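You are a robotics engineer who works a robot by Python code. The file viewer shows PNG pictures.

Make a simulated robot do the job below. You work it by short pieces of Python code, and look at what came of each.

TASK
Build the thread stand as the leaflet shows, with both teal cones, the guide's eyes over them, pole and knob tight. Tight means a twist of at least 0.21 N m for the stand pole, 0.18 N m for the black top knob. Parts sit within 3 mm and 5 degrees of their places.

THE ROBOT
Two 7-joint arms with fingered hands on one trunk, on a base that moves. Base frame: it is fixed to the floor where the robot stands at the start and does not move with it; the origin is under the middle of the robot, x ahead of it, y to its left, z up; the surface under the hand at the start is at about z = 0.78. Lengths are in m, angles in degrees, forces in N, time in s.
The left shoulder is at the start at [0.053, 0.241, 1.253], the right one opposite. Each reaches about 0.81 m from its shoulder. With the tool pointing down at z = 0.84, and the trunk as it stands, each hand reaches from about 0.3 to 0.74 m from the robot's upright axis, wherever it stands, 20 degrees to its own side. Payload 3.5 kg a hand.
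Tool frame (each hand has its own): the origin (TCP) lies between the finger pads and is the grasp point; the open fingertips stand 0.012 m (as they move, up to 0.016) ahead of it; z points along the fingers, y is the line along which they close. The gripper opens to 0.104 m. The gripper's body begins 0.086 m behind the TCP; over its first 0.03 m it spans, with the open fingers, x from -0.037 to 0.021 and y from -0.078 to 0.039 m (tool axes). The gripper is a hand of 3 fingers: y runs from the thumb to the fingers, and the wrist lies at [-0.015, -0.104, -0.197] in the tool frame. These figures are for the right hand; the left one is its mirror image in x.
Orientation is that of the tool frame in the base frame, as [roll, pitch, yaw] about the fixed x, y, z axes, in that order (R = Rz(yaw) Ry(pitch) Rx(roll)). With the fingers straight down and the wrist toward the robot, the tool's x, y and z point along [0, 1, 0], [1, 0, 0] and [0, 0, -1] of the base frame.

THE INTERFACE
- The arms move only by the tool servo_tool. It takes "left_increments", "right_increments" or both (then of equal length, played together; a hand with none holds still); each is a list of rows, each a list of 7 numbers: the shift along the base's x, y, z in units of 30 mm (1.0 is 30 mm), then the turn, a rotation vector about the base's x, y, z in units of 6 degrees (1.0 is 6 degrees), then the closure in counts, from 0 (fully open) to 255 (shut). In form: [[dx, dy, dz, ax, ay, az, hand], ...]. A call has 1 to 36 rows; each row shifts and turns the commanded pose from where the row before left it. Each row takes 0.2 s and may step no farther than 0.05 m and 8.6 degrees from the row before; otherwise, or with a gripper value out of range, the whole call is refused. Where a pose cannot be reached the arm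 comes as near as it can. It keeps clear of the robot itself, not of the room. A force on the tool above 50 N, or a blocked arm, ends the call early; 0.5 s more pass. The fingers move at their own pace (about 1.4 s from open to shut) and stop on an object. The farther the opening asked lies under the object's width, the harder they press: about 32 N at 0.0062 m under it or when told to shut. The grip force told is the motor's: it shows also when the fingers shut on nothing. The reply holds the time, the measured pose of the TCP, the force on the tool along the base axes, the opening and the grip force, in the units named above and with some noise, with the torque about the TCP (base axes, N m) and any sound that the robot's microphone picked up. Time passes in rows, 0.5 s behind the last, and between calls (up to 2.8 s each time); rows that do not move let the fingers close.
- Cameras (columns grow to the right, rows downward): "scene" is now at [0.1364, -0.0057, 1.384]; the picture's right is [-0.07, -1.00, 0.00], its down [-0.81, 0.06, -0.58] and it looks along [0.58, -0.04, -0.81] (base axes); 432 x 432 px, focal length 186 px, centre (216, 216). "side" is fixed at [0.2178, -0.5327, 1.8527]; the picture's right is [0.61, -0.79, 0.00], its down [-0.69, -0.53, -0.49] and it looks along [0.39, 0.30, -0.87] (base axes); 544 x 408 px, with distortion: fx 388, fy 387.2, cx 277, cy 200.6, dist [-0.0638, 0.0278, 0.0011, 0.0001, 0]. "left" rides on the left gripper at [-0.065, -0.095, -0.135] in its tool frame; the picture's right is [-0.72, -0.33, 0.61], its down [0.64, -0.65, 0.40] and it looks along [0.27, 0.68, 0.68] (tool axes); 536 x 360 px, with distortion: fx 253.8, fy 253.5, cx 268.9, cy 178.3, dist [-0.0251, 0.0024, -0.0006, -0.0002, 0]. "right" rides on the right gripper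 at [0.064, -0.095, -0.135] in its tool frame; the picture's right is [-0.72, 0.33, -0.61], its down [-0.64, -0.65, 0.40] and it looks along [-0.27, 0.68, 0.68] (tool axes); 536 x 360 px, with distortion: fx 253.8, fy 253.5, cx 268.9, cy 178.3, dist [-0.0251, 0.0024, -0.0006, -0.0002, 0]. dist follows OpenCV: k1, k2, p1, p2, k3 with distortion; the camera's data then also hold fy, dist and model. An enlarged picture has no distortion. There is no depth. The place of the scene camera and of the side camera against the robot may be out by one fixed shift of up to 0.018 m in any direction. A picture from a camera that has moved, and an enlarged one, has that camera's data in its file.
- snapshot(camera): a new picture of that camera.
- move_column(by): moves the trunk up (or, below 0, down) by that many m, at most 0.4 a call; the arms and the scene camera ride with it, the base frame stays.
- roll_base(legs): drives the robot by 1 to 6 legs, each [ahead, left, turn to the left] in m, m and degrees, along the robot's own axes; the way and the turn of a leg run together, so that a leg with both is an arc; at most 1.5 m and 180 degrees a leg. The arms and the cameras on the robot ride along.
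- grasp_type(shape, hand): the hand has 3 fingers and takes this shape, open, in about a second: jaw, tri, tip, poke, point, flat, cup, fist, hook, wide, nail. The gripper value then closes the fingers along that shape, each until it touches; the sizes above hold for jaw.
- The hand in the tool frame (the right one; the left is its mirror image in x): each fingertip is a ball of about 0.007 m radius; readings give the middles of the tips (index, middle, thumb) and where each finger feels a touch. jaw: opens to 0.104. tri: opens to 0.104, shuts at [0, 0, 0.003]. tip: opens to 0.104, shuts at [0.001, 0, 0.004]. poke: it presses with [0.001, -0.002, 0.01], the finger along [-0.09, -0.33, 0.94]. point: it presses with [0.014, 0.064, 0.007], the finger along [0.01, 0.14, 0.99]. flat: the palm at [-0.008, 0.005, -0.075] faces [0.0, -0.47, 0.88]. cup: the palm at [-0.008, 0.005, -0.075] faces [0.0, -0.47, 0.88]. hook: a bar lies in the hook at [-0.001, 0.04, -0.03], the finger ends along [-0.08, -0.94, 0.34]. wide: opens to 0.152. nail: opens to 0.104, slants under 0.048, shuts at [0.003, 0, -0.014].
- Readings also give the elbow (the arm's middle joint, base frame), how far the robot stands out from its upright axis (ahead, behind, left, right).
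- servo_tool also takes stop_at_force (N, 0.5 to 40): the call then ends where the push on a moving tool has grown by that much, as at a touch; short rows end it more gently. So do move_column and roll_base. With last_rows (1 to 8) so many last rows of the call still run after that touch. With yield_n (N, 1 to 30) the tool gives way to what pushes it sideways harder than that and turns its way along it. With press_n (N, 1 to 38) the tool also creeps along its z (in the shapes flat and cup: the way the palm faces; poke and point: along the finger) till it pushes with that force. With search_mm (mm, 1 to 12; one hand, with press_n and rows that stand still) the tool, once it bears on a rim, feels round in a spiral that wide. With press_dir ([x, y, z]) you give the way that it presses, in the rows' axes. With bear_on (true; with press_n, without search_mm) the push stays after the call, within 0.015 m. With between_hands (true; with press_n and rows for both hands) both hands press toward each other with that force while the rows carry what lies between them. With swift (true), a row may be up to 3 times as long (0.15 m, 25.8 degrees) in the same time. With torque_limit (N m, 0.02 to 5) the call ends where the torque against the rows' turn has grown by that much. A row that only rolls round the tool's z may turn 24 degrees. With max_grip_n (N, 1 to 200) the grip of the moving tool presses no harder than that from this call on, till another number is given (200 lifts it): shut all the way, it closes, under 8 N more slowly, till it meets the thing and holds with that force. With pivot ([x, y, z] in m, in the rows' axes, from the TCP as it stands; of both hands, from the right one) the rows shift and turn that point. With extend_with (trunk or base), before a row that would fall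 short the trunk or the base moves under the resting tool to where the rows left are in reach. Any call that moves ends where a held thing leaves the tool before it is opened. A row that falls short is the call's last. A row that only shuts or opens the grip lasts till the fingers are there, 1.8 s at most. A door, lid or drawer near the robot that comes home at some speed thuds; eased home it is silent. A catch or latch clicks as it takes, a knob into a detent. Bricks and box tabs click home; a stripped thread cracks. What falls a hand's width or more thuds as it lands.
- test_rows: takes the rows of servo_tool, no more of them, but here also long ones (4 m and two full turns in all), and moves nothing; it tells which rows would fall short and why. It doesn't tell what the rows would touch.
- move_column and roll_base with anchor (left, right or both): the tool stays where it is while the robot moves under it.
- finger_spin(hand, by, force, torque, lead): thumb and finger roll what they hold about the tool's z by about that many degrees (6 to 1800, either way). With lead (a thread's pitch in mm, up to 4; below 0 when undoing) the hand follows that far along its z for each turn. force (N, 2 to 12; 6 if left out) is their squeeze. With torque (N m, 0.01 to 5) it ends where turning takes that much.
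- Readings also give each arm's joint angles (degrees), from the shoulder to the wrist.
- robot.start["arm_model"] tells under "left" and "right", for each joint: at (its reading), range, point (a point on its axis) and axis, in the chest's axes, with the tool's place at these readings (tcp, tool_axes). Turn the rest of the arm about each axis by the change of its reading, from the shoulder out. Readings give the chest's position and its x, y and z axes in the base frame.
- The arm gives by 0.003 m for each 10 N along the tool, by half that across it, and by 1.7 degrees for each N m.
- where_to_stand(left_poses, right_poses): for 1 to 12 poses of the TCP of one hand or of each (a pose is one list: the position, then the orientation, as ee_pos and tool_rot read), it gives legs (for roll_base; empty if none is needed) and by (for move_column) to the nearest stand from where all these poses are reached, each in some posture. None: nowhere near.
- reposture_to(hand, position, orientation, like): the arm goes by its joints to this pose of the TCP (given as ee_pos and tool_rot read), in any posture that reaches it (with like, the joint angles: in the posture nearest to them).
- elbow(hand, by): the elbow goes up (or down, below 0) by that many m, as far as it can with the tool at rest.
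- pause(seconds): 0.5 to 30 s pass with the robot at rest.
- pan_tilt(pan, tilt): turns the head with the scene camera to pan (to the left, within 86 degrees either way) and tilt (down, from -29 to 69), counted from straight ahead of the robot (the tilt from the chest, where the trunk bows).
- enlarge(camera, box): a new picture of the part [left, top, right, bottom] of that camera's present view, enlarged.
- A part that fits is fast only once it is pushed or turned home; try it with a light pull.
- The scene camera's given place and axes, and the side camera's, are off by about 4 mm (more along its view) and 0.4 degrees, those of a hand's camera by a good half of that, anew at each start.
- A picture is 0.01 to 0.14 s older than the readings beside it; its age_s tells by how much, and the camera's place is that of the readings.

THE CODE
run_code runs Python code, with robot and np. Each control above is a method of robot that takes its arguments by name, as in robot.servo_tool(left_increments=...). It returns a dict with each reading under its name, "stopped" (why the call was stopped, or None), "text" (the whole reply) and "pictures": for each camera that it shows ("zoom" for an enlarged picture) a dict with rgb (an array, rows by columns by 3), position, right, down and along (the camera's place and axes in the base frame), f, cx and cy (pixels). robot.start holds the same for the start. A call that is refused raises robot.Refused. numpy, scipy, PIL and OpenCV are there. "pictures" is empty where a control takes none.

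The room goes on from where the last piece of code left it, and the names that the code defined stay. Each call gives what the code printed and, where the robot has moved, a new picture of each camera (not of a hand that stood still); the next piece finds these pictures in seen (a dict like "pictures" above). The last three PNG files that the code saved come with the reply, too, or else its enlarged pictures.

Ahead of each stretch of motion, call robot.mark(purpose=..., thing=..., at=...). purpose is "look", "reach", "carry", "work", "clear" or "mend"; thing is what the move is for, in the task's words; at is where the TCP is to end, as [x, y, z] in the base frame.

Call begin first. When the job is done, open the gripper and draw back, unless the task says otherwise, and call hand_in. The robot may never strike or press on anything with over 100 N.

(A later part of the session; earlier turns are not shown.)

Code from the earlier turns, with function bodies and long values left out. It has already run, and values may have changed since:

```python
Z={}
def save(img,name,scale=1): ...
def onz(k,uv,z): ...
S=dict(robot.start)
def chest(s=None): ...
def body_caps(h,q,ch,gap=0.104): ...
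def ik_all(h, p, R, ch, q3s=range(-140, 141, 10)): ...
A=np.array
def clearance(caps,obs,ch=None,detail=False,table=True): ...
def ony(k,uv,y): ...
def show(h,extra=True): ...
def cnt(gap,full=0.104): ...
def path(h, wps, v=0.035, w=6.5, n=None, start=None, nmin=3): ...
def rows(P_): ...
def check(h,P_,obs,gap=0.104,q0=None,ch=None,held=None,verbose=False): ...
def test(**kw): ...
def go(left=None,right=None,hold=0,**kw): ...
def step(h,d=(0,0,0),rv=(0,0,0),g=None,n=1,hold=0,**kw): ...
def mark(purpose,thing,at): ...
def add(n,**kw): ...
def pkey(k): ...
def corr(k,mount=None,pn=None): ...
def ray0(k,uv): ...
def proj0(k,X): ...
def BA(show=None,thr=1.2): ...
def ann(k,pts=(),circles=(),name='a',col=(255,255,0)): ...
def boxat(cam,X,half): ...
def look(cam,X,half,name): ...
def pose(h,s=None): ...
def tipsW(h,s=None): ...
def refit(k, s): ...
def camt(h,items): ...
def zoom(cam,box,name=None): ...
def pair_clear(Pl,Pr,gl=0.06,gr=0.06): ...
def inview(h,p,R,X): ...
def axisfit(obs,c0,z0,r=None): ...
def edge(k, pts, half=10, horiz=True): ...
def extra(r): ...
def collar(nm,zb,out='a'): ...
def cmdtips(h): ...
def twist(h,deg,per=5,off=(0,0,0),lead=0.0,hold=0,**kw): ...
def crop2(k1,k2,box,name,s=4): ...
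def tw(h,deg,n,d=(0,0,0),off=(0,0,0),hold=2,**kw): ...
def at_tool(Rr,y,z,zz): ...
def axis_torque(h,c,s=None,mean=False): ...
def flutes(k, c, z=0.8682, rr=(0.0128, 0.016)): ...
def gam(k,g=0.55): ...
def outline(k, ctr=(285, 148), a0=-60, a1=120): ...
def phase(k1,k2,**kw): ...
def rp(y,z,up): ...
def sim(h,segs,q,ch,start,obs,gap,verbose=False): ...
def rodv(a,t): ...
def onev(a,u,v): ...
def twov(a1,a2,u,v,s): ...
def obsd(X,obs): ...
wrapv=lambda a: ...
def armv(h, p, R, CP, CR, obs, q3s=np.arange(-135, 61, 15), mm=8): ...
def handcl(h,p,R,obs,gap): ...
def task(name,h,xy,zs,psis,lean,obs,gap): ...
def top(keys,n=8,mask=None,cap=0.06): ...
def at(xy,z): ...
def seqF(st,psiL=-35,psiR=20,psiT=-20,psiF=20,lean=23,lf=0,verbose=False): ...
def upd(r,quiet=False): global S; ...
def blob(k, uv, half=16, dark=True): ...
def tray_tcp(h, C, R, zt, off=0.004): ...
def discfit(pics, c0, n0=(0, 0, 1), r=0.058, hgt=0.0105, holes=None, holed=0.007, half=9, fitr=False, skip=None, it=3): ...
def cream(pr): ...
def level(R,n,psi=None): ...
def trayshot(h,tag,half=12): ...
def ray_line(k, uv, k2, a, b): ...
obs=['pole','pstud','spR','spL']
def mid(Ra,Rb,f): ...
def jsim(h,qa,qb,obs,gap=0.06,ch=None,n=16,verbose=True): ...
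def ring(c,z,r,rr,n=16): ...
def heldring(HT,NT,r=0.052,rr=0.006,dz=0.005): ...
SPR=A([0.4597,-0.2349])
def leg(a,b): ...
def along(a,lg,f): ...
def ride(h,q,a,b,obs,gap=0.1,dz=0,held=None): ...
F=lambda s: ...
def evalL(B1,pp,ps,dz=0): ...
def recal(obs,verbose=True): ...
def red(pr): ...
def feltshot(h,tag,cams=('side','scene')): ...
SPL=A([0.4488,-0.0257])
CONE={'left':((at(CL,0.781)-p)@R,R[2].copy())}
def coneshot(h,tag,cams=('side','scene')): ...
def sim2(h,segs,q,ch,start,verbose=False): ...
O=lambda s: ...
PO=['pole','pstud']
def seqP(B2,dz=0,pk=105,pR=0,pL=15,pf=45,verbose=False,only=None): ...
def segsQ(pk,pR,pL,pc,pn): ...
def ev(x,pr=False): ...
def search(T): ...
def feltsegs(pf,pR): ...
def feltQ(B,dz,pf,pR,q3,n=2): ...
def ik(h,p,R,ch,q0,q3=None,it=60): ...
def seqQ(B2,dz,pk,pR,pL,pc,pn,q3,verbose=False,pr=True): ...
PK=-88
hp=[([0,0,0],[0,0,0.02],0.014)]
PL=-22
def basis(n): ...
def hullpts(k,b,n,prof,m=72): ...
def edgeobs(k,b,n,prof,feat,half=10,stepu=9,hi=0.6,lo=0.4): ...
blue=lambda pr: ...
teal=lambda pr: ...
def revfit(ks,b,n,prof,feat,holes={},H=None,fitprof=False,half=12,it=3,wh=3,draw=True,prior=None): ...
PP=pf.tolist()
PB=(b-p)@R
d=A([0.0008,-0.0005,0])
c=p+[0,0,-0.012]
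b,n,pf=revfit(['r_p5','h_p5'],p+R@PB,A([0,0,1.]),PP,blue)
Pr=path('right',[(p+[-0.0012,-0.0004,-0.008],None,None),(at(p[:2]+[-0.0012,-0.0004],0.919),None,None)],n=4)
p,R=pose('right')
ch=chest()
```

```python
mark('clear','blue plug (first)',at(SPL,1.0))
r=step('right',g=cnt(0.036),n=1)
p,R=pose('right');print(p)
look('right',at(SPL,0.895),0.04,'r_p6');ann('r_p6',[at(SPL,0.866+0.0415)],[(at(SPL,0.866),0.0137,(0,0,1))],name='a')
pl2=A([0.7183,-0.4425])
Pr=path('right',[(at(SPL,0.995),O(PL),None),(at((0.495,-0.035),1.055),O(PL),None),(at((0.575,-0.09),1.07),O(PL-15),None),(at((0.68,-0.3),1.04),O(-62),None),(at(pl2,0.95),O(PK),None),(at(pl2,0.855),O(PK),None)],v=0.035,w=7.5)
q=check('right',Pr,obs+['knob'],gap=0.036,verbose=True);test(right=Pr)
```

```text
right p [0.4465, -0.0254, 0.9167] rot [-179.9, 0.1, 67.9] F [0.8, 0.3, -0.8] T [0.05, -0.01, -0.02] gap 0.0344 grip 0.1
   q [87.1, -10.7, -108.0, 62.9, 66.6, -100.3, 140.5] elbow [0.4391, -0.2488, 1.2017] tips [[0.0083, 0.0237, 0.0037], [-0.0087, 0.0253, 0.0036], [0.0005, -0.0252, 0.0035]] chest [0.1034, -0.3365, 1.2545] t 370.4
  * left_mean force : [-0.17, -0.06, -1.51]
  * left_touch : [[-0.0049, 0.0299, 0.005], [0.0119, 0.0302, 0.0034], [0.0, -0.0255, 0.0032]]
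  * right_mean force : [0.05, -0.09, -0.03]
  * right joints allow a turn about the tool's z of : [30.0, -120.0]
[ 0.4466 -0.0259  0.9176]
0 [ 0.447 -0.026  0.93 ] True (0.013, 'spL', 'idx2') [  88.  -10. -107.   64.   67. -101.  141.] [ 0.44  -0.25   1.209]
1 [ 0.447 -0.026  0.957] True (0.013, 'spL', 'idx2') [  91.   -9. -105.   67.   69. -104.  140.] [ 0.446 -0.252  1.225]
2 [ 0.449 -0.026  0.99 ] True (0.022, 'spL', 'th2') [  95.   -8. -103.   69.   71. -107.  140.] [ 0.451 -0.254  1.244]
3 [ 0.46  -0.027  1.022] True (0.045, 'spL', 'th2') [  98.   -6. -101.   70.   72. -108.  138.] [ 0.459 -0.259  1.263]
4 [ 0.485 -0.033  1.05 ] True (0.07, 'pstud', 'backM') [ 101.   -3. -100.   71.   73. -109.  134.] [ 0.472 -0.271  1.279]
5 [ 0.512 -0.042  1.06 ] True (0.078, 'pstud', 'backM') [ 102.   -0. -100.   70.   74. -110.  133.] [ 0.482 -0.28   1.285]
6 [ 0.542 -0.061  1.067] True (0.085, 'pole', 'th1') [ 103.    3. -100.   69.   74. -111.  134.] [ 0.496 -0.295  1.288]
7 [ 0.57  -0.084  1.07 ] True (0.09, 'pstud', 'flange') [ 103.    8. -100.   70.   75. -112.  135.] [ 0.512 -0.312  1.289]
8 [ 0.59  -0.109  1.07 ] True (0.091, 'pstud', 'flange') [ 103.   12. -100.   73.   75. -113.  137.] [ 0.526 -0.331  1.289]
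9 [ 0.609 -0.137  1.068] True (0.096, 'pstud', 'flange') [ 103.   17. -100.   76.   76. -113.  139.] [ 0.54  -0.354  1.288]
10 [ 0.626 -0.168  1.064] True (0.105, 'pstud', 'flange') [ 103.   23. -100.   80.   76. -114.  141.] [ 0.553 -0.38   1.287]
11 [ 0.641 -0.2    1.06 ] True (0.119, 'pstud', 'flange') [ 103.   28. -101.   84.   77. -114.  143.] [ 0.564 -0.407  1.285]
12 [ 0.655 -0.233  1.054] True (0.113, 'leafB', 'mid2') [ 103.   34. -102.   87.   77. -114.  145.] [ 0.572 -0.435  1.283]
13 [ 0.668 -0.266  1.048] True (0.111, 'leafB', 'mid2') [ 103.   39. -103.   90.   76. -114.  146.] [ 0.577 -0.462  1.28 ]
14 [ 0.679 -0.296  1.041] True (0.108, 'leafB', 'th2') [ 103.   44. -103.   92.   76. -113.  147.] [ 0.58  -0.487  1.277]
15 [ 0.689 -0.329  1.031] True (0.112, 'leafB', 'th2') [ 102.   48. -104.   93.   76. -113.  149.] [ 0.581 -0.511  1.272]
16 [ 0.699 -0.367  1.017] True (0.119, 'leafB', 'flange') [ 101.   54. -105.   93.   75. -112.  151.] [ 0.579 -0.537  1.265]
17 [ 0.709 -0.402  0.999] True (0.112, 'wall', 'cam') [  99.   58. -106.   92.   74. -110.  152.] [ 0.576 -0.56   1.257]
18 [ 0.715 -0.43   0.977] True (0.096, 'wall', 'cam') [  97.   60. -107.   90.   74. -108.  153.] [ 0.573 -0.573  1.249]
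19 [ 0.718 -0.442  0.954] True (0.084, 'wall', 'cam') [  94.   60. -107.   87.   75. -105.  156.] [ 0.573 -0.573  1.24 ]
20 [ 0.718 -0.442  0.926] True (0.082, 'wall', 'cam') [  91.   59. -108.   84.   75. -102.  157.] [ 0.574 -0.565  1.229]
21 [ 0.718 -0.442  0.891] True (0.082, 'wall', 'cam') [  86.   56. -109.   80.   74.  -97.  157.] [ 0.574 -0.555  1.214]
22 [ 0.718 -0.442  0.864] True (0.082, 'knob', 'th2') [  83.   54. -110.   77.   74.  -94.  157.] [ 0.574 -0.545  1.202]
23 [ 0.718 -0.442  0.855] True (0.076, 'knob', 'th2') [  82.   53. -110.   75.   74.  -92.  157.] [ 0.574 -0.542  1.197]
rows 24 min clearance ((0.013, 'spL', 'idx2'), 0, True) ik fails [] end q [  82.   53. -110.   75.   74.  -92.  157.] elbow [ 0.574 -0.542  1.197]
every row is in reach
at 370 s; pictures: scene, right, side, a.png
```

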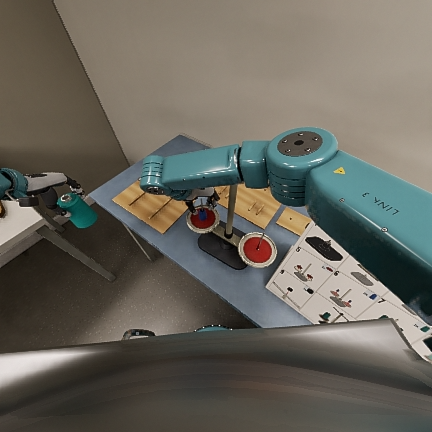

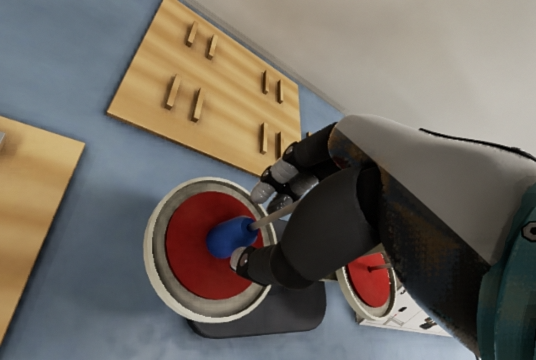

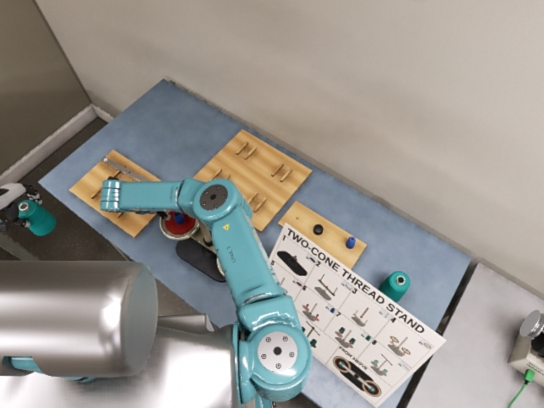

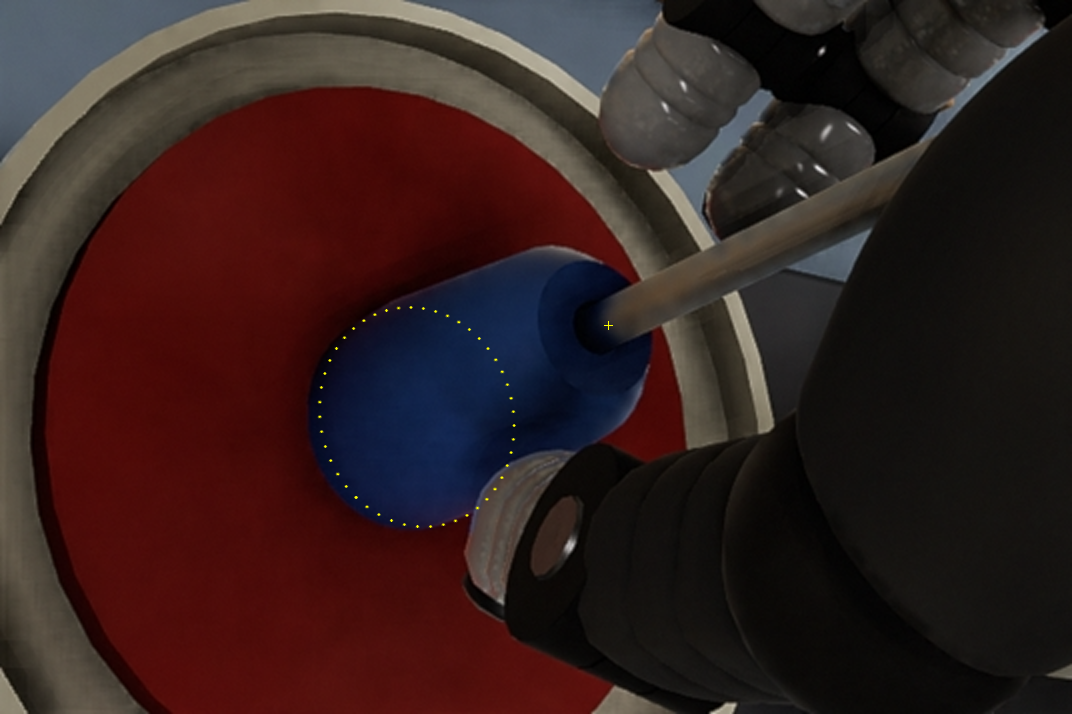

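```python
pl2=A([0.7182,-0.4428])
Pr=path('right',[(at(SPL,0.995),O(PL),None),(at((0.495,-0.035),1.055),O(PL),None),(at((0.575,-0.09),1.07),O(PL-15),None),(at((0.68,-0.3),1.04),O(-62),None),(at(pl2,0.95),O(PK),None),(at(pl2,0.87),O(PK),None),(at(pl2,0.842),O(PK),None)],v=0.035,w=7.5)
mark('reach','blue plug (second)',at(pl2,0.8165))
r=go(right=Pr)
p,R=pose('right');print(p)
look('right',at(pl2,0.812),0.04,'r_q1');look('side',at(pl2,0.812),0.04,'s_q1')
b,n,pf=revfit(['r_q1'],at(pl2,0.7875),A([0,0,1.]),PP,blue,prior=lambda b,n:[n[0]*1e4,n[1]*1e4,(b[2]-0.7878)*1e5])
print(clearance(body_caps('right',A(S['right_joint angles'],float),chest(),0.03),PO,chest(),detail=True))
```

```text
right p [0.7176, -0.4411, 0.8426] rot [-180.0, 0.0, 2.4] F [1.0, 0.2, 0.4] T [-0.02, -0.01, -0.02] gap 0.0346 grip 0.1
   q [88.2, 49.7, -123.6, 73.6, 80.9, -85.2, 158.5] elbow [0.5786, -0.5268, 1.211] tips [[0.0091, 0.0254, 0.0041], [-0.0087, 0.0253, 0.0036], [0.0005, -0.0252, 0.0035]] chest [0.1033, -0.3366, 1.2553] t 375.7
  * left_touch : [[-0.0047, 0.03, 0.0053], [0.0108, 0.0301, 0.0039], [0.0, -0.0241, 0.0027]]
  * right joints allow a turn about the tool's z of : [70.0, -130.0]
[ 0.718  -0.4408  0.8434]
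bottom [ 0.7174 -0.4428  0.7878] top [ 0.7174 -0.4428  0.8293] tilt x,y [ 0. -0.] {'r_q1': 21} med 0.37 
[(0.082, 'leafB', 'fore'), (0.082, 'leafF', 'fore'), (0.084, 'wall', 'cam'), (0.1, 'table', 'th1')]
at 376 s; pictures: scene, right, side, a.png
```

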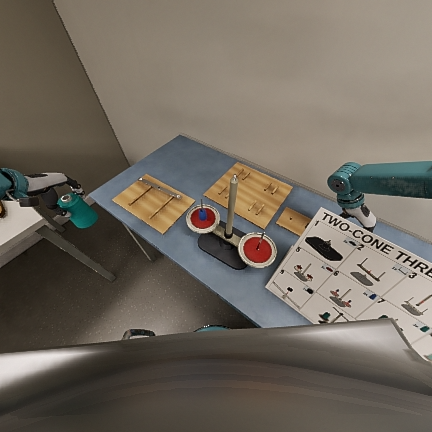

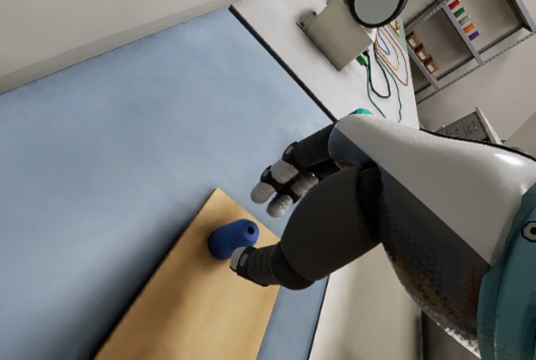

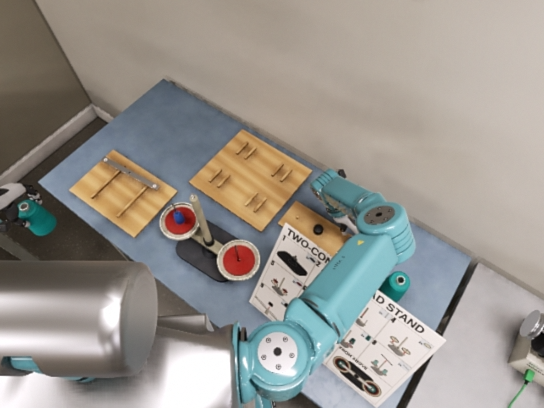

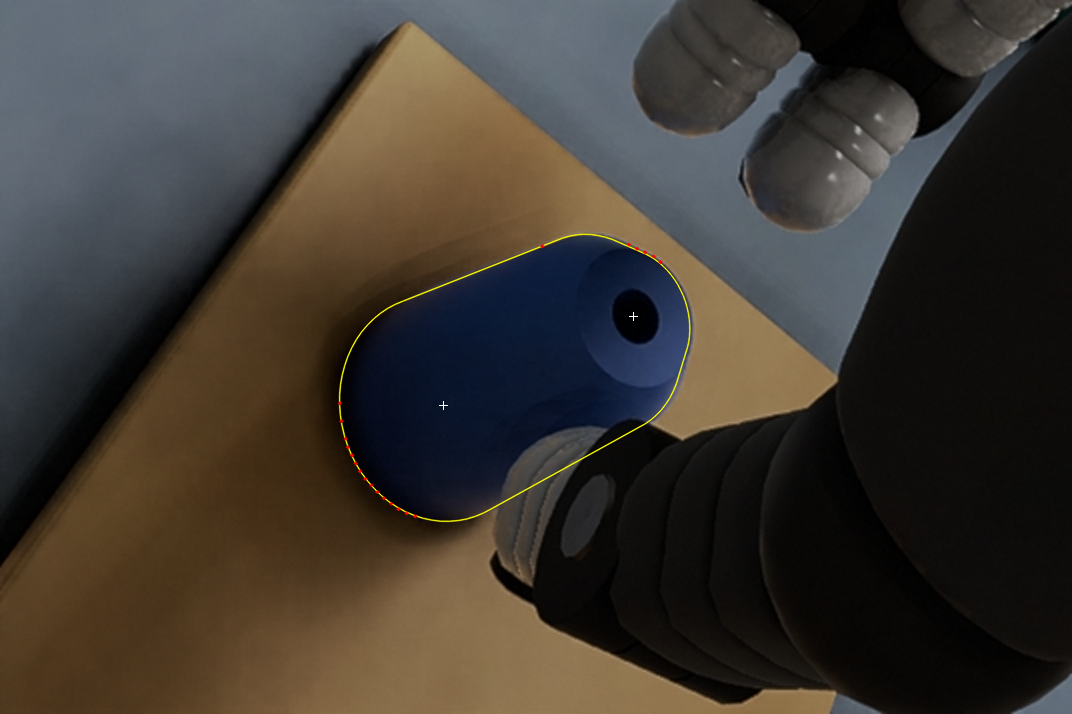

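```python
pl2=A([0.7175,-0.4428])
Pr=path('right',[(at(pl2,0.817),O(PK),None)],n=3)
r=go(right=Pr)
r=step('right',g=cnt(0.008),n=1,max_grip_n=7)
p,R=pose('right');print(p)
look('right',at(pl2,0.812),0.04,'r_q2')
b,n,pf=revfit(['r_q2'],at(pl2,0.7878),A([0,0,1.]),PP,blue,prior=lambda b,n:[n[0]*1e2,n[1]*1e2,(b[2]-0.7878)*1e4])
PB=(b-p)@R;print(PB)
PR=5
tgt=at(SPR,0.966+0.010)-O(PR)@PB
Pr=path('right',[(p+[0,0,0.03],None,None),(at(pl2+[-0.002,0.006],0.95),O(-82),None),(at((0.665,-0.315),1.06),O(-44),None),(at((0.55,-0.245),1.085),O(PR-15),None),(tgt+[0.012,0,0.025],O(PR),None),(tgt,O(PR),None)],v=0.03,w=7)
q=check('right',Pr,['pole','pstud'],gap=0.03,held=hp);test(right=Pr)
```

```text
right p [0.7182, -0.4437, 0.8172] rot [-179.6, 0.3, 1.8] F [0.0, -0.5, 0.4] T [0.0, -0.01, -0.02] gap 0.0346 grip 0.1
   q [84.0, 47.9, -122.8, 69.1, 81.2, -82.2, 157.6] elbow [0.5773, -0.5163, 1.1952] tips [[0.0091, 0.0254, 0.0041], [-0.0087, 0.0253, 0.0036], [0.0005, -0.0252, 0.0035]] chest [0.1033, -0.3367, 1.2553] t 376.8
  * left_touch : [[-0.0055, 0.0296, 0.0049], [0.0109, 0.03, 0.0037], [-0.0001, -0.025, 0.0029]]
  * right joints allow a turn about the tool's z of : [50.0, -230.0]
right p [0.7182, -0.4438, 0.817] rot [-179.5, 0.3, 1.7] F [0.3, -0.3, 0.4] T [0.03, -0.02, 0.0] gap 0.0209 grip 4.5
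   q [83.9, 47.9, -122.8, 69.1, 81.2, -82.2, 157.6] elbow [0.5773, -0.5163, 1.1952] tips [[0.0089, 0.0151, 0.0031], [-0.0098, 0.0164, 0.0031], [0.0011, -0.0158, 0.0014]] chest [0.1033, -0.3366, 1.2553] t 378.0
  * left_mean force : [0.01, -0.15, -1.23]
  * left_touch : [[-0.0053, 0.0303, 0.0057], [0.0116, 0.03, 0.0036], [-0.0003, -0.0247, 0.0037]]
  * right_mean force : [-0.13, -0.02, 0.09]
  * right_touch : [[0.0057, 0.0115, 0.0044], [-0.0069, 0.0107, 0.0041], [-0.0012, -0.0102, 0.0031]]
  * right joints allow a turn about the tool's z of : [50.0, -230.0]
[ 0.7176 -0.4441  0.8172]
bottom [ 0.7219 -0.439   0.7878] top [ 0.7219 -0.439   0.8293] tilt x,y [-0.  0.] {'r_q2': 2} med 0.0 
[ 0.0047 -0.0048  0.0294]
rows 21 min clearance ((0.008, 'table', 'held'), 0, True) ik fails [] end q [ 110.   31. -117.  139.   62.  -99.  146.] elbow [ 0.565 -0.424  1.309]
every row is in reach
at 378 s; pictures: scene, right, side, a.png
```

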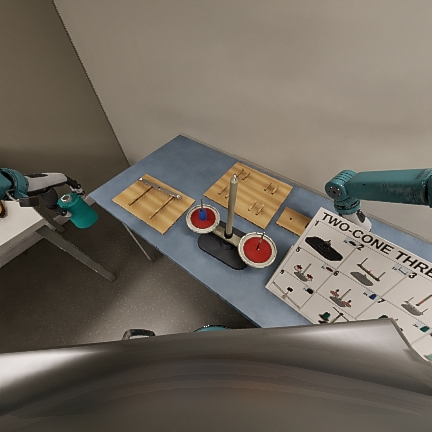

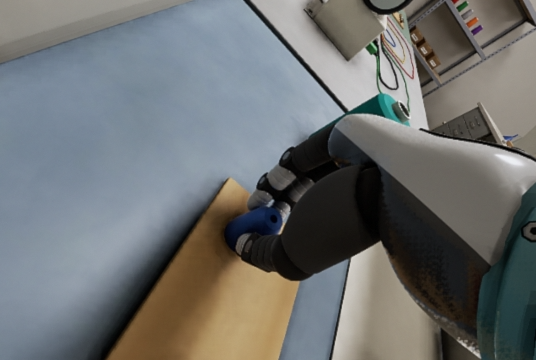

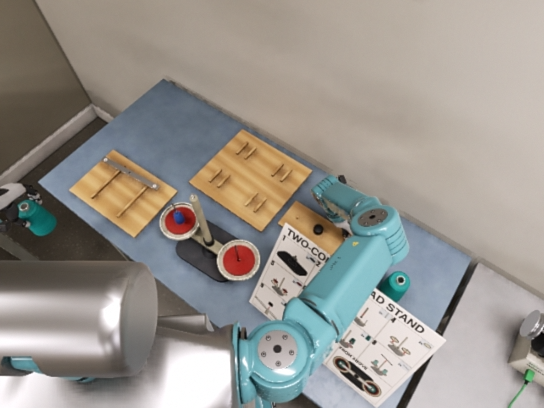

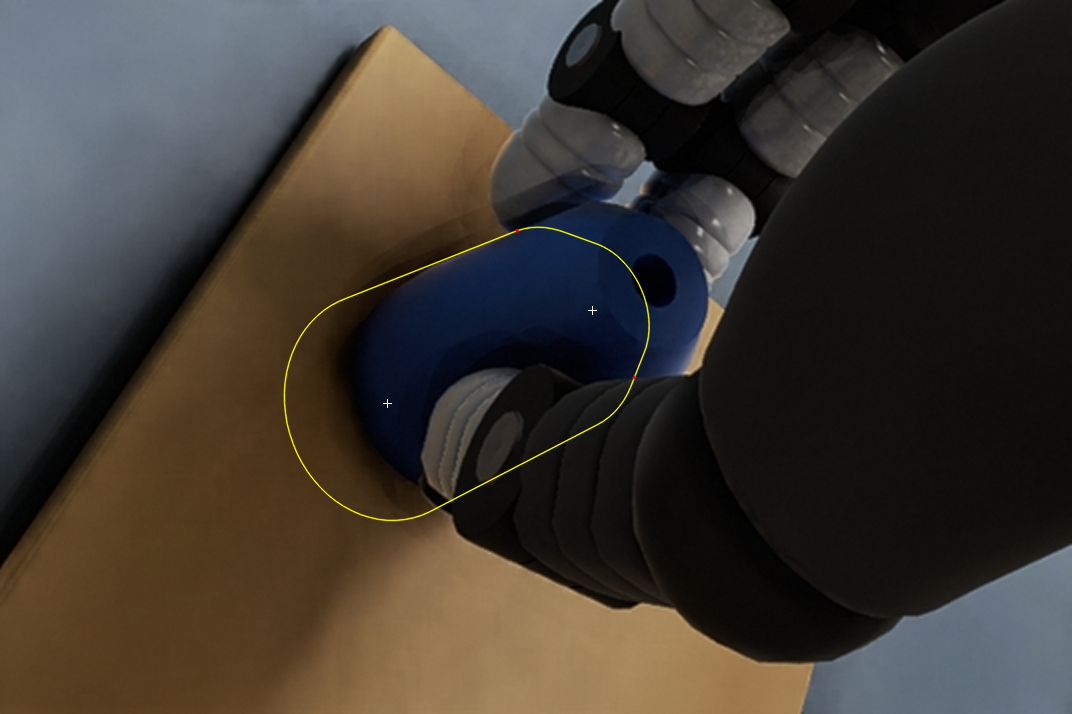

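```python
p,R=pose('right');T=onz('r_q2',(654,280),0.8295);PB=(T-[0,0,0.0415]-p)@R;print(T,PB)
tgt=at(SPR,0.966+0.010)-O(PR)@PB
Pr=path('right',[(p+[0,0,0.03],None,None),(at(pl2+[-0.002,0.006],0.95),O(-82),None),(at((0.665,-0.315),1.06),O(-44),None),(at((0.55,-0.245),1.085),O(PR-15),None),(tgt+[0.012,0,0.025],O(PR),None),(tgt,O(PR),None)],v=0.03,w=7)
q=check('right',Pr[3:],['pole','pstud'],gap=0.03,held=hp)
mark('carry','blue plug (second)',at(SPR,0.896))
r=go(right=Pr)
p,R=pose('right');print(p)
c=p+[0,0,-0.012]
look('right',c,0.045,'r_q3');look('scene',c,0.04,'h_q3');look('side',c,0.04,'s_q3')
for k,nm in(('r_q3','a'),('h_q3','b'),('s_q3','c')):
    ann(k,[p+R@PB+[0,0,0.0415],at(SPR,0.966),at(SPR,0.94),at(SPR,0.866)],[(p+R@PB,0.0137,(0,0,1))],name=nm)
```

```text
[ 0.7171 -0.4471  0.8295] [-0.0004  0.0032  0.0292]
rows 19 min clearance ((0.055, 'leafB', 'held'), 11, True) ik fails [] end q [ 110.   28. -116.  138.   64.  -99.  148.] elbow [ 0.562 -0.412  1.311]
right p [0.4573, -0.2362, 1.0046] rot [-180.0, -0.1, 95.0] F [-0.3, -0.3, -0.6] T [0.02, 0.0, -0.04] gap 0.0173 grip 4.4
   q [109.4, 28.7, -116.0, 138.4, 63.5, -99.1, 147.3] elbow [0.5639, -0.4159, 1.3084] tips [[0.0076, 0.0151, 0.0032], [-0.0068, 0.0159, 0.0039], [0.0006, -0.0162, 0.0034]] chest [0.1032, -0.3374, 1.2543] t 382.9
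  * left_touch : [[-0.0049, 0.0295, 0.0054], [0.0112, 0.0297, 0.0035], [0.0004, -0.0245, 0.0027]]
  * right_touch : [[0.0055, 0.0103, 0.004], [-0.006, 0.0108, 0.0047], [-0.0028, -0.0115, 0.0026]]
  * right joints allow a turn about the tool's z of : [30.0, -20.0]
[ 0.4569 -0.2358  1.0042]
at 383 s; pictures: scene, right, side, a.png, b.png, c.png
```

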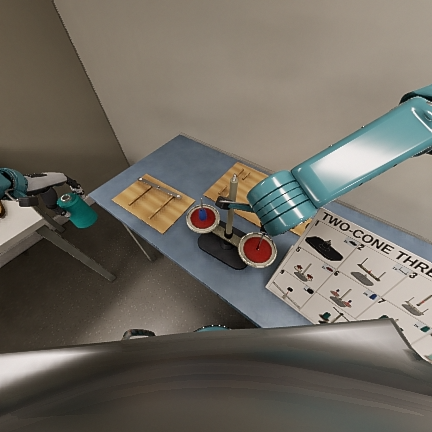

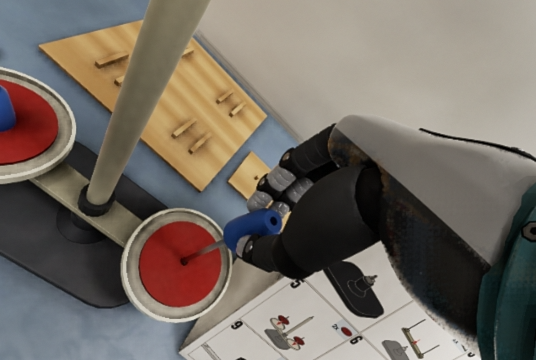

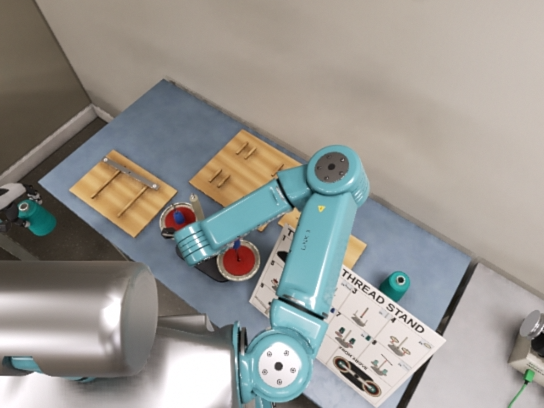

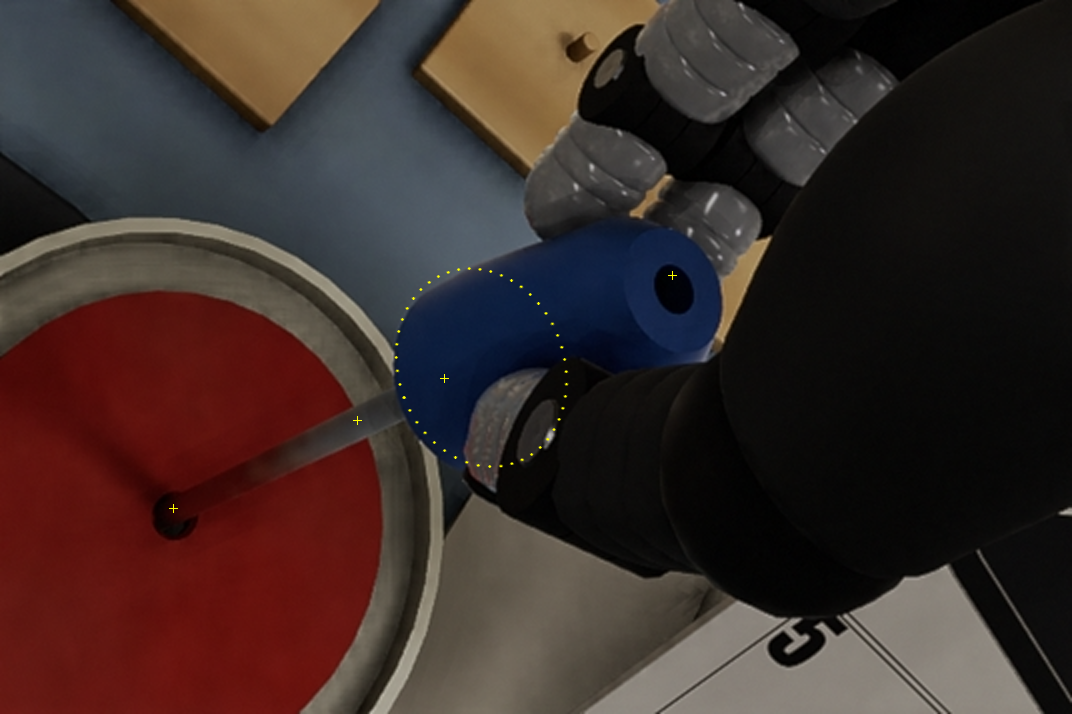

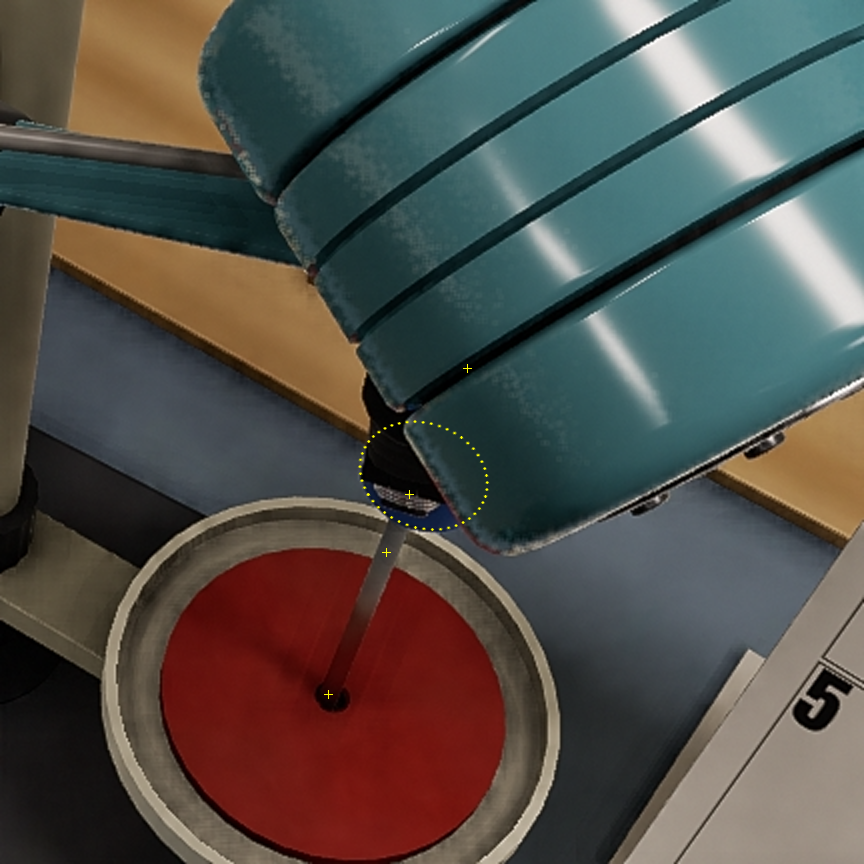

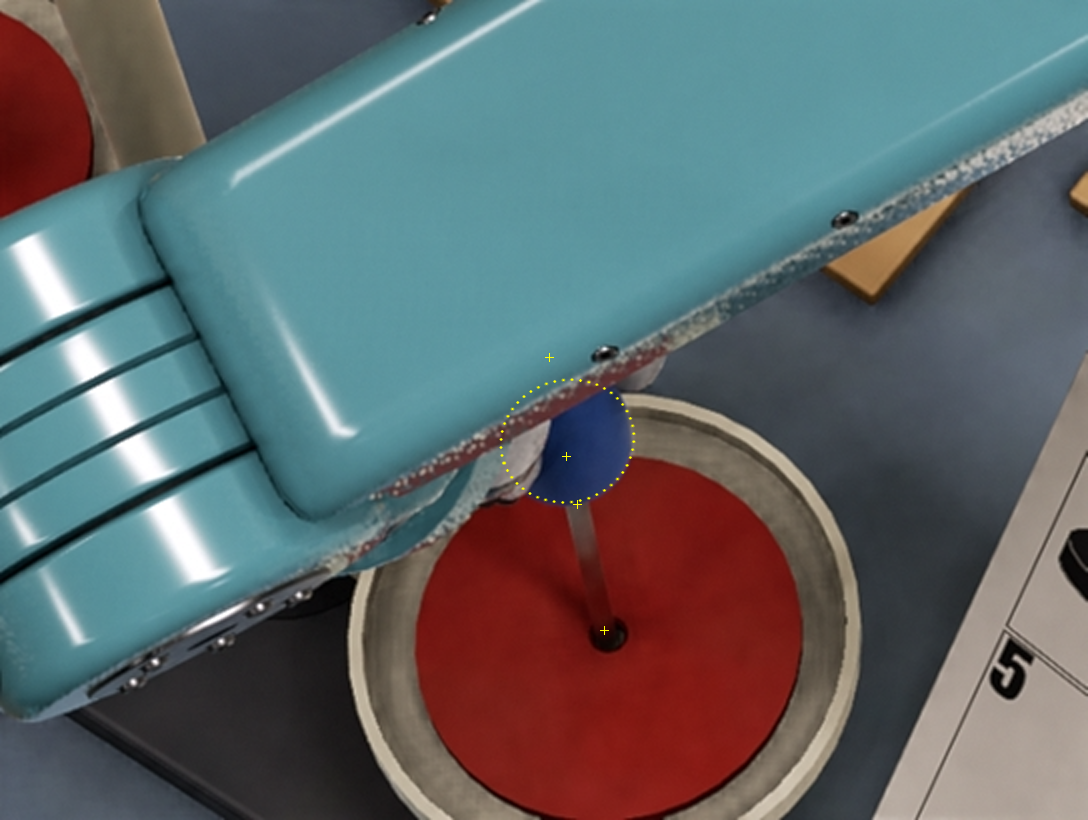

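```python
blue=lambda pr:np.clip((pr[:,2]/(pr.sum(1)+1)-0.45)/0.10,0,1)
b,n,pf=revfit(['r_q3','h_q3','s_q3'],p+R@PB,A([0,0,1.]),PP,blue,holes={'r_q3':(674,289)},half=14)
print(b[:2]-SPR,(b-p)@R)
for k,uv in(('r_q3',(357,421.5)),('h_q3',(388,552)),('s_q3',(579,510))):
    o,d=ray0(k,uv);nn=np.cross(d,[0,0,1]);nn/=np.linalg.norm(nn);print(k,nn.round(2),'spindle off',((o-at(SPR,0.94))@nn).round(4))
```

```text
bottom [ 0.4585 -0.2359  0.9759] top [ 0.458  -0.2364  1.0174] tilt x,y [-0.7 -0.7] {'r_q3': 45, 'h_q3': 12, 's_q3': 8} med 0.65 
[-0.0012 -0.001 ] [-0.0003  0.0016  0.0283]
r_q3 [-0.47 -0.88  0.  ] spindle off 0.0001
h_q3 [ 0.18 -0.98  0.  ] spindle off 0.0003
s_q3 [ 0.79 -0.62  0.  ] spindle off 0.0002
at 383 s; pictures: a.png, b.png, c.png
```

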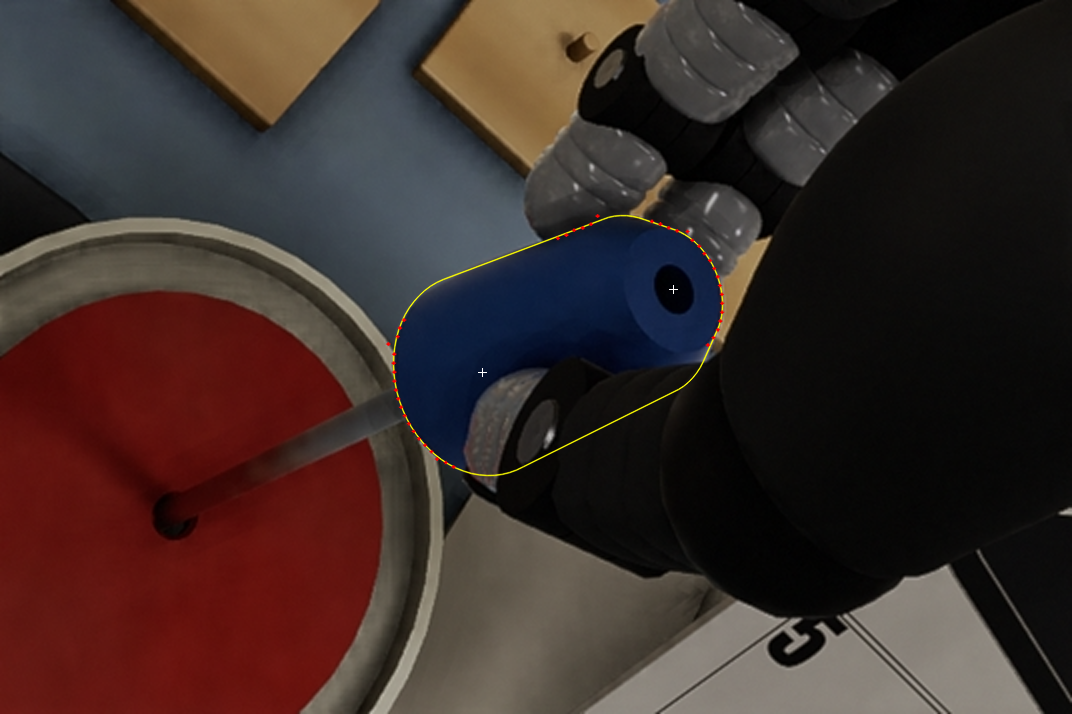

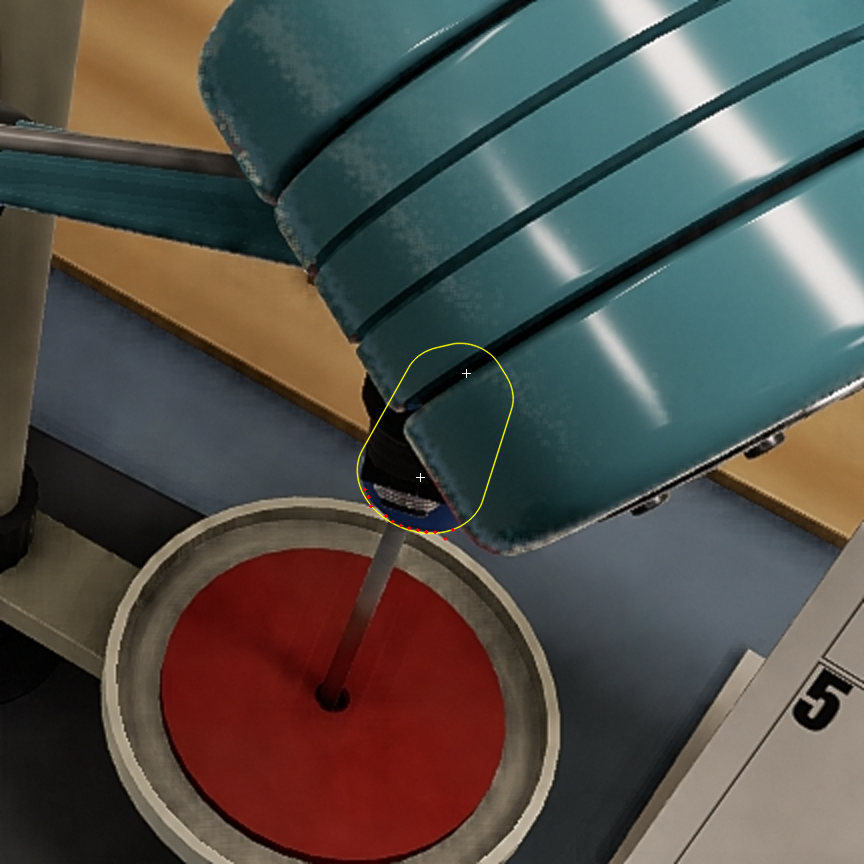

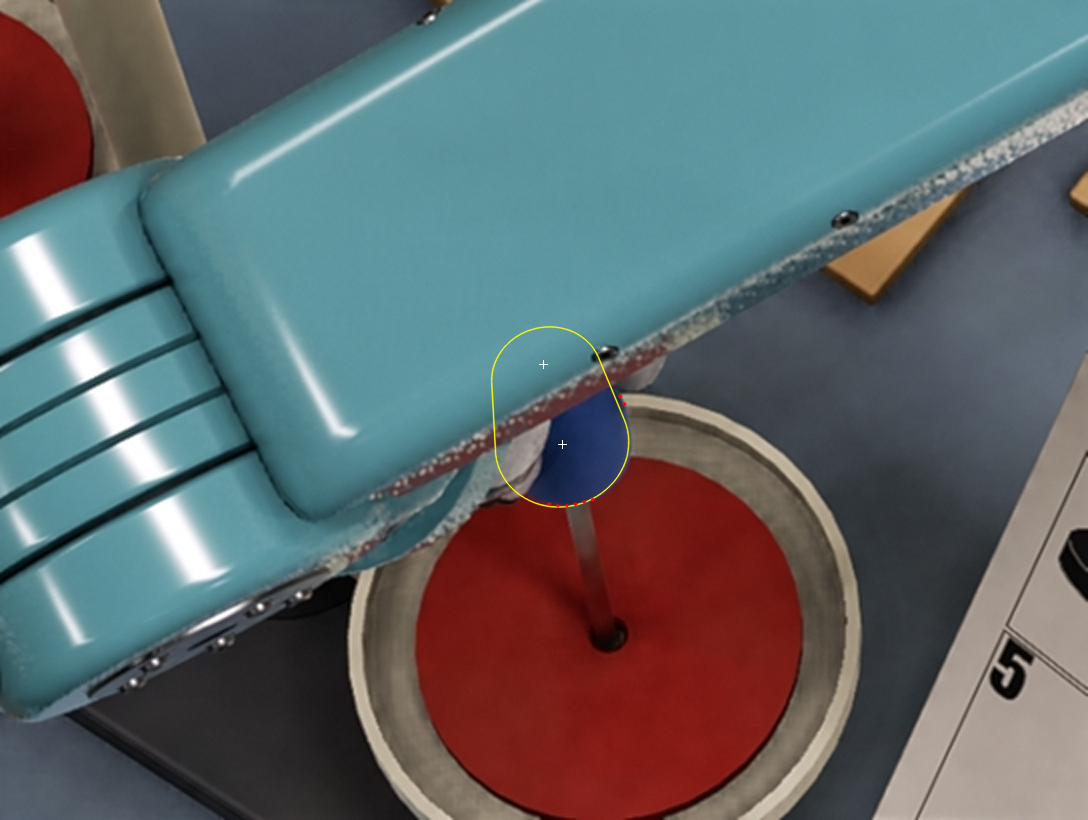

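```python
p,R=pose('right');d=A([0.0009,0.0007,0])
Pr=path('right',[(p+d+[0,0,-0.005],None,None),(p+d+[0,0,-0.034],None,None)],n=7)
r=go(right=Pr,stop_at_force=2.2)
p,R=pose('right');print(p)
look('right',p+[0,0,-0.012],0.045,'r_q4');save(Z['r_q4']['rgb'],'a',2)
print(onz('r_q4',(674,289),p[2]+0.0132)[:2]-SPR)
```

```text
right p [0.4595, -0.2348, 0.9704] rot [-179.9, -0.1, 95.0] F [0.9, -0.2, -0.2] T [0.0, 0.03, 0.01] gap 0.0173 grip 5.1
   q [104.7, 27.5, -119.5, 136.1, 57.4, -98.1, 148.8] elbow [0.5613, -0.407, 1.2847] tips [[0.0076, 0.0151, 0.0032], [-0.0068, 0.0159, 0.0039], [0.0006, -0.0162, 0.0034]] chest [0.1032, -0.3374, 1.2543] t 384.8
  * left_touch : [[-0.0049, 0.0305, 0.0047], [0.0112, 0.0302, 0.005], [0.0007, -0.0252, 0.0033]]
  * right_touch : [[0.0052, 0.0104, 0.0042], [-0.0069, 0.0108, 0.0053], [-0.0018, -0.0116, 0.0037]]
  * right joints allow a turn about the tool's z of : [30.0, -90.0]
[ 0.4588 -0.2342  0.9709]
[ 0.0006 -0.0012]
at 385 s; pictures: scene, right, side, a.png
```

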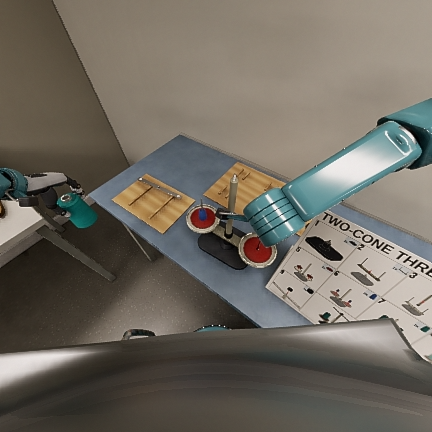

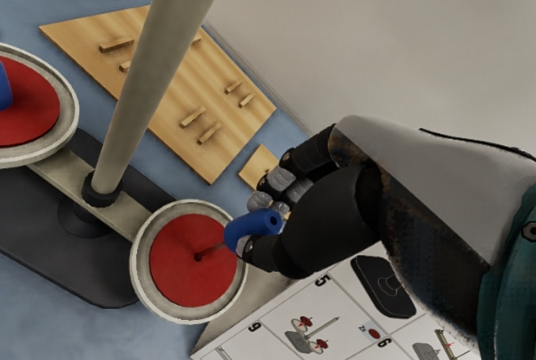

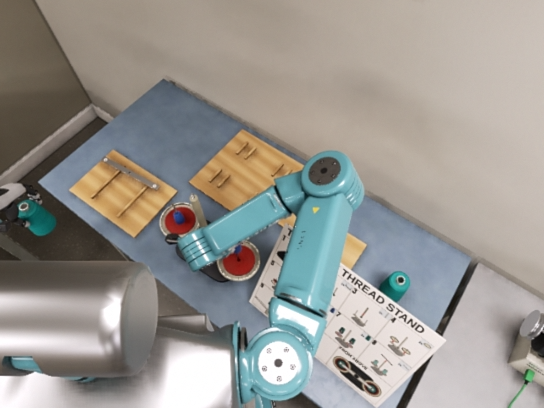

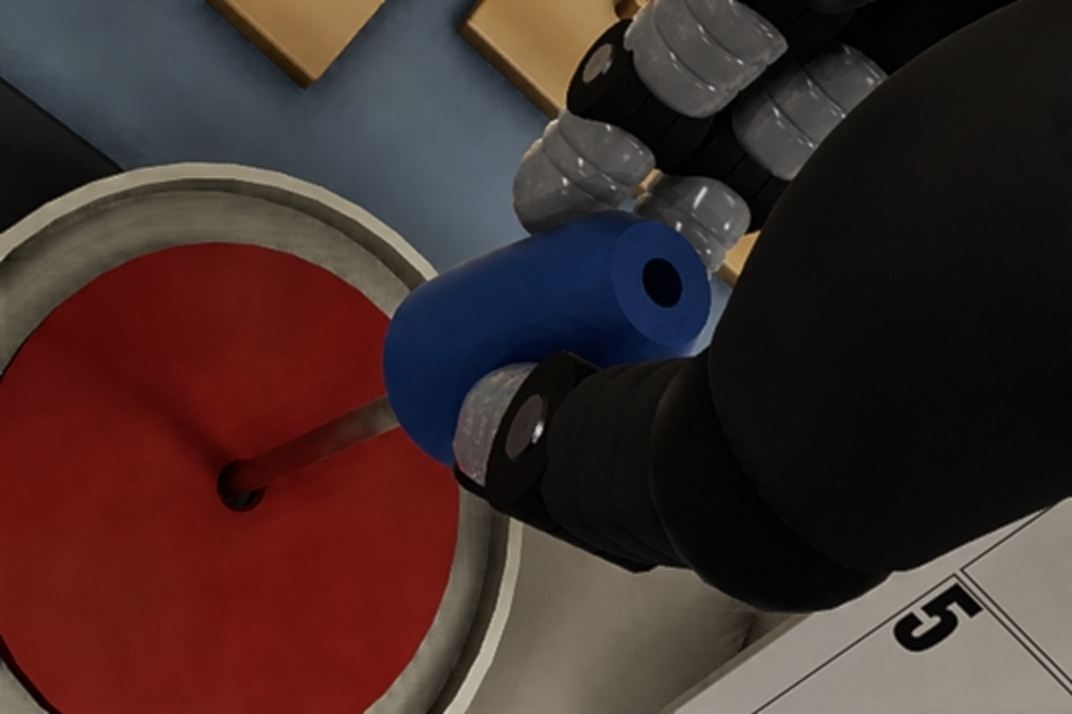

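```python
p,R=pose('right')
Pr=path('right',[(at(p[:2],0.898),None,None)],n=5)
r=go(right=Pr)
mark('clear','blue plug (second)',at(SPR,1.0))
r=step('right',g=cnt(0.04),n=1)
p,R=pose('right');print(p)
look('right',at(SPR,0.89),0.04,'r_q5');ann('r_q5',[at(SPR,0.866+0.0415)],[(at(SPR,0.866),0.0137,(0,0,1))],name='c')
# left cone: measure how it sits in the left hand
CP=[(0.006,0.0655/2),(0.098,0.0535/2),(0.1025,0.023),(0.1095,0.0115)]
pL_,RL=pose('left');bb=pL_+RL@CONE['left'][0];nn=RL@CONE['left'][1]
look('left',bb+0.065*nn,0.085,'l_k1');look('scene',bb+0.06*nn,0.085,'h_k1')
for k,nm in(('l_k1','a'),('h_k1','b')): ann(k,[bb+0.1095*nn],[(bb+0.098*nn,0.0535/2,nn),(bb+0.006*nn,0.0655/2,nn),(bb+0.1095*nn,0.0115,nn)],name=nm)
```

```text
right p [0.4576, -0.2345, 0.8975] rot [-180.0, -0.1, 95.0] F [1.4, 0.3, -0.5] T [0.02, -0.04, 0.02] gap 0.0184 grip 4.7
   q [94.2, 24.4, -125.8, 129.3, 45.7, -95.7, 151.7] elbow [0.5611, -0.3931, 1.2305] tips [[0.0076, 0.0151, 0.0032], [-0.0068, 0.0159, 0.0039], [-0.0007, -0.016, 0.0029]] chest [0.1034, -0.3374, 1.2546] t 386.3
  * left_touch : [[-0.0056, 0.0303, 0.0043], [0.0109, 0.0303, 0.0038], [0.0015, -0.0251, 0.0038]]
  * right_touch : [[0.0051, 0.01, 0.0042], [-0.0075, 0.0112, 0.005], [-0.0021, -0.0102, 0.0029]]
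  * right joints allow a turn about the tool's z of : [40.0, -100.0]
right p [0.4576, -0.2345, 0.8974] rot [-179.9, -0.2, 95.0] F [0.4, -0.1, 0.3] T [0.02, 0.01, 0.01] gap 0.04 grip 0.1
   q [94.2, 24.5, -125.8, 129.3, 45.7, -95.7, 151.7] elbow [0.5611, -0.3931, 1.2305] tips [[0.0088, 0.0272, 0.0041], [-0.0082, 0.0268, 0.0042], [-0.0003, -0.028, 0.0029]] chest [0.1032, -0.3374, 1.2546] t 387.7
  * left_mean force : [-0.13, -0.28, -1.38]
  * left_touch : [[-0.0052, 0.0301, 0.0051], [0.01, 0.0302, 0.0039], [-0.0002, -0.0249, 0.0035]]
  * right_mean force : [0.27, 0.14, 0.04]
  * right joints allow a turn about the tool's z of : [40.0, -100.0]
[ 0.4567 -0.2344  0.8978]
at 388 s; pictures: scene, right, side, c.png, a.png, b.png
```

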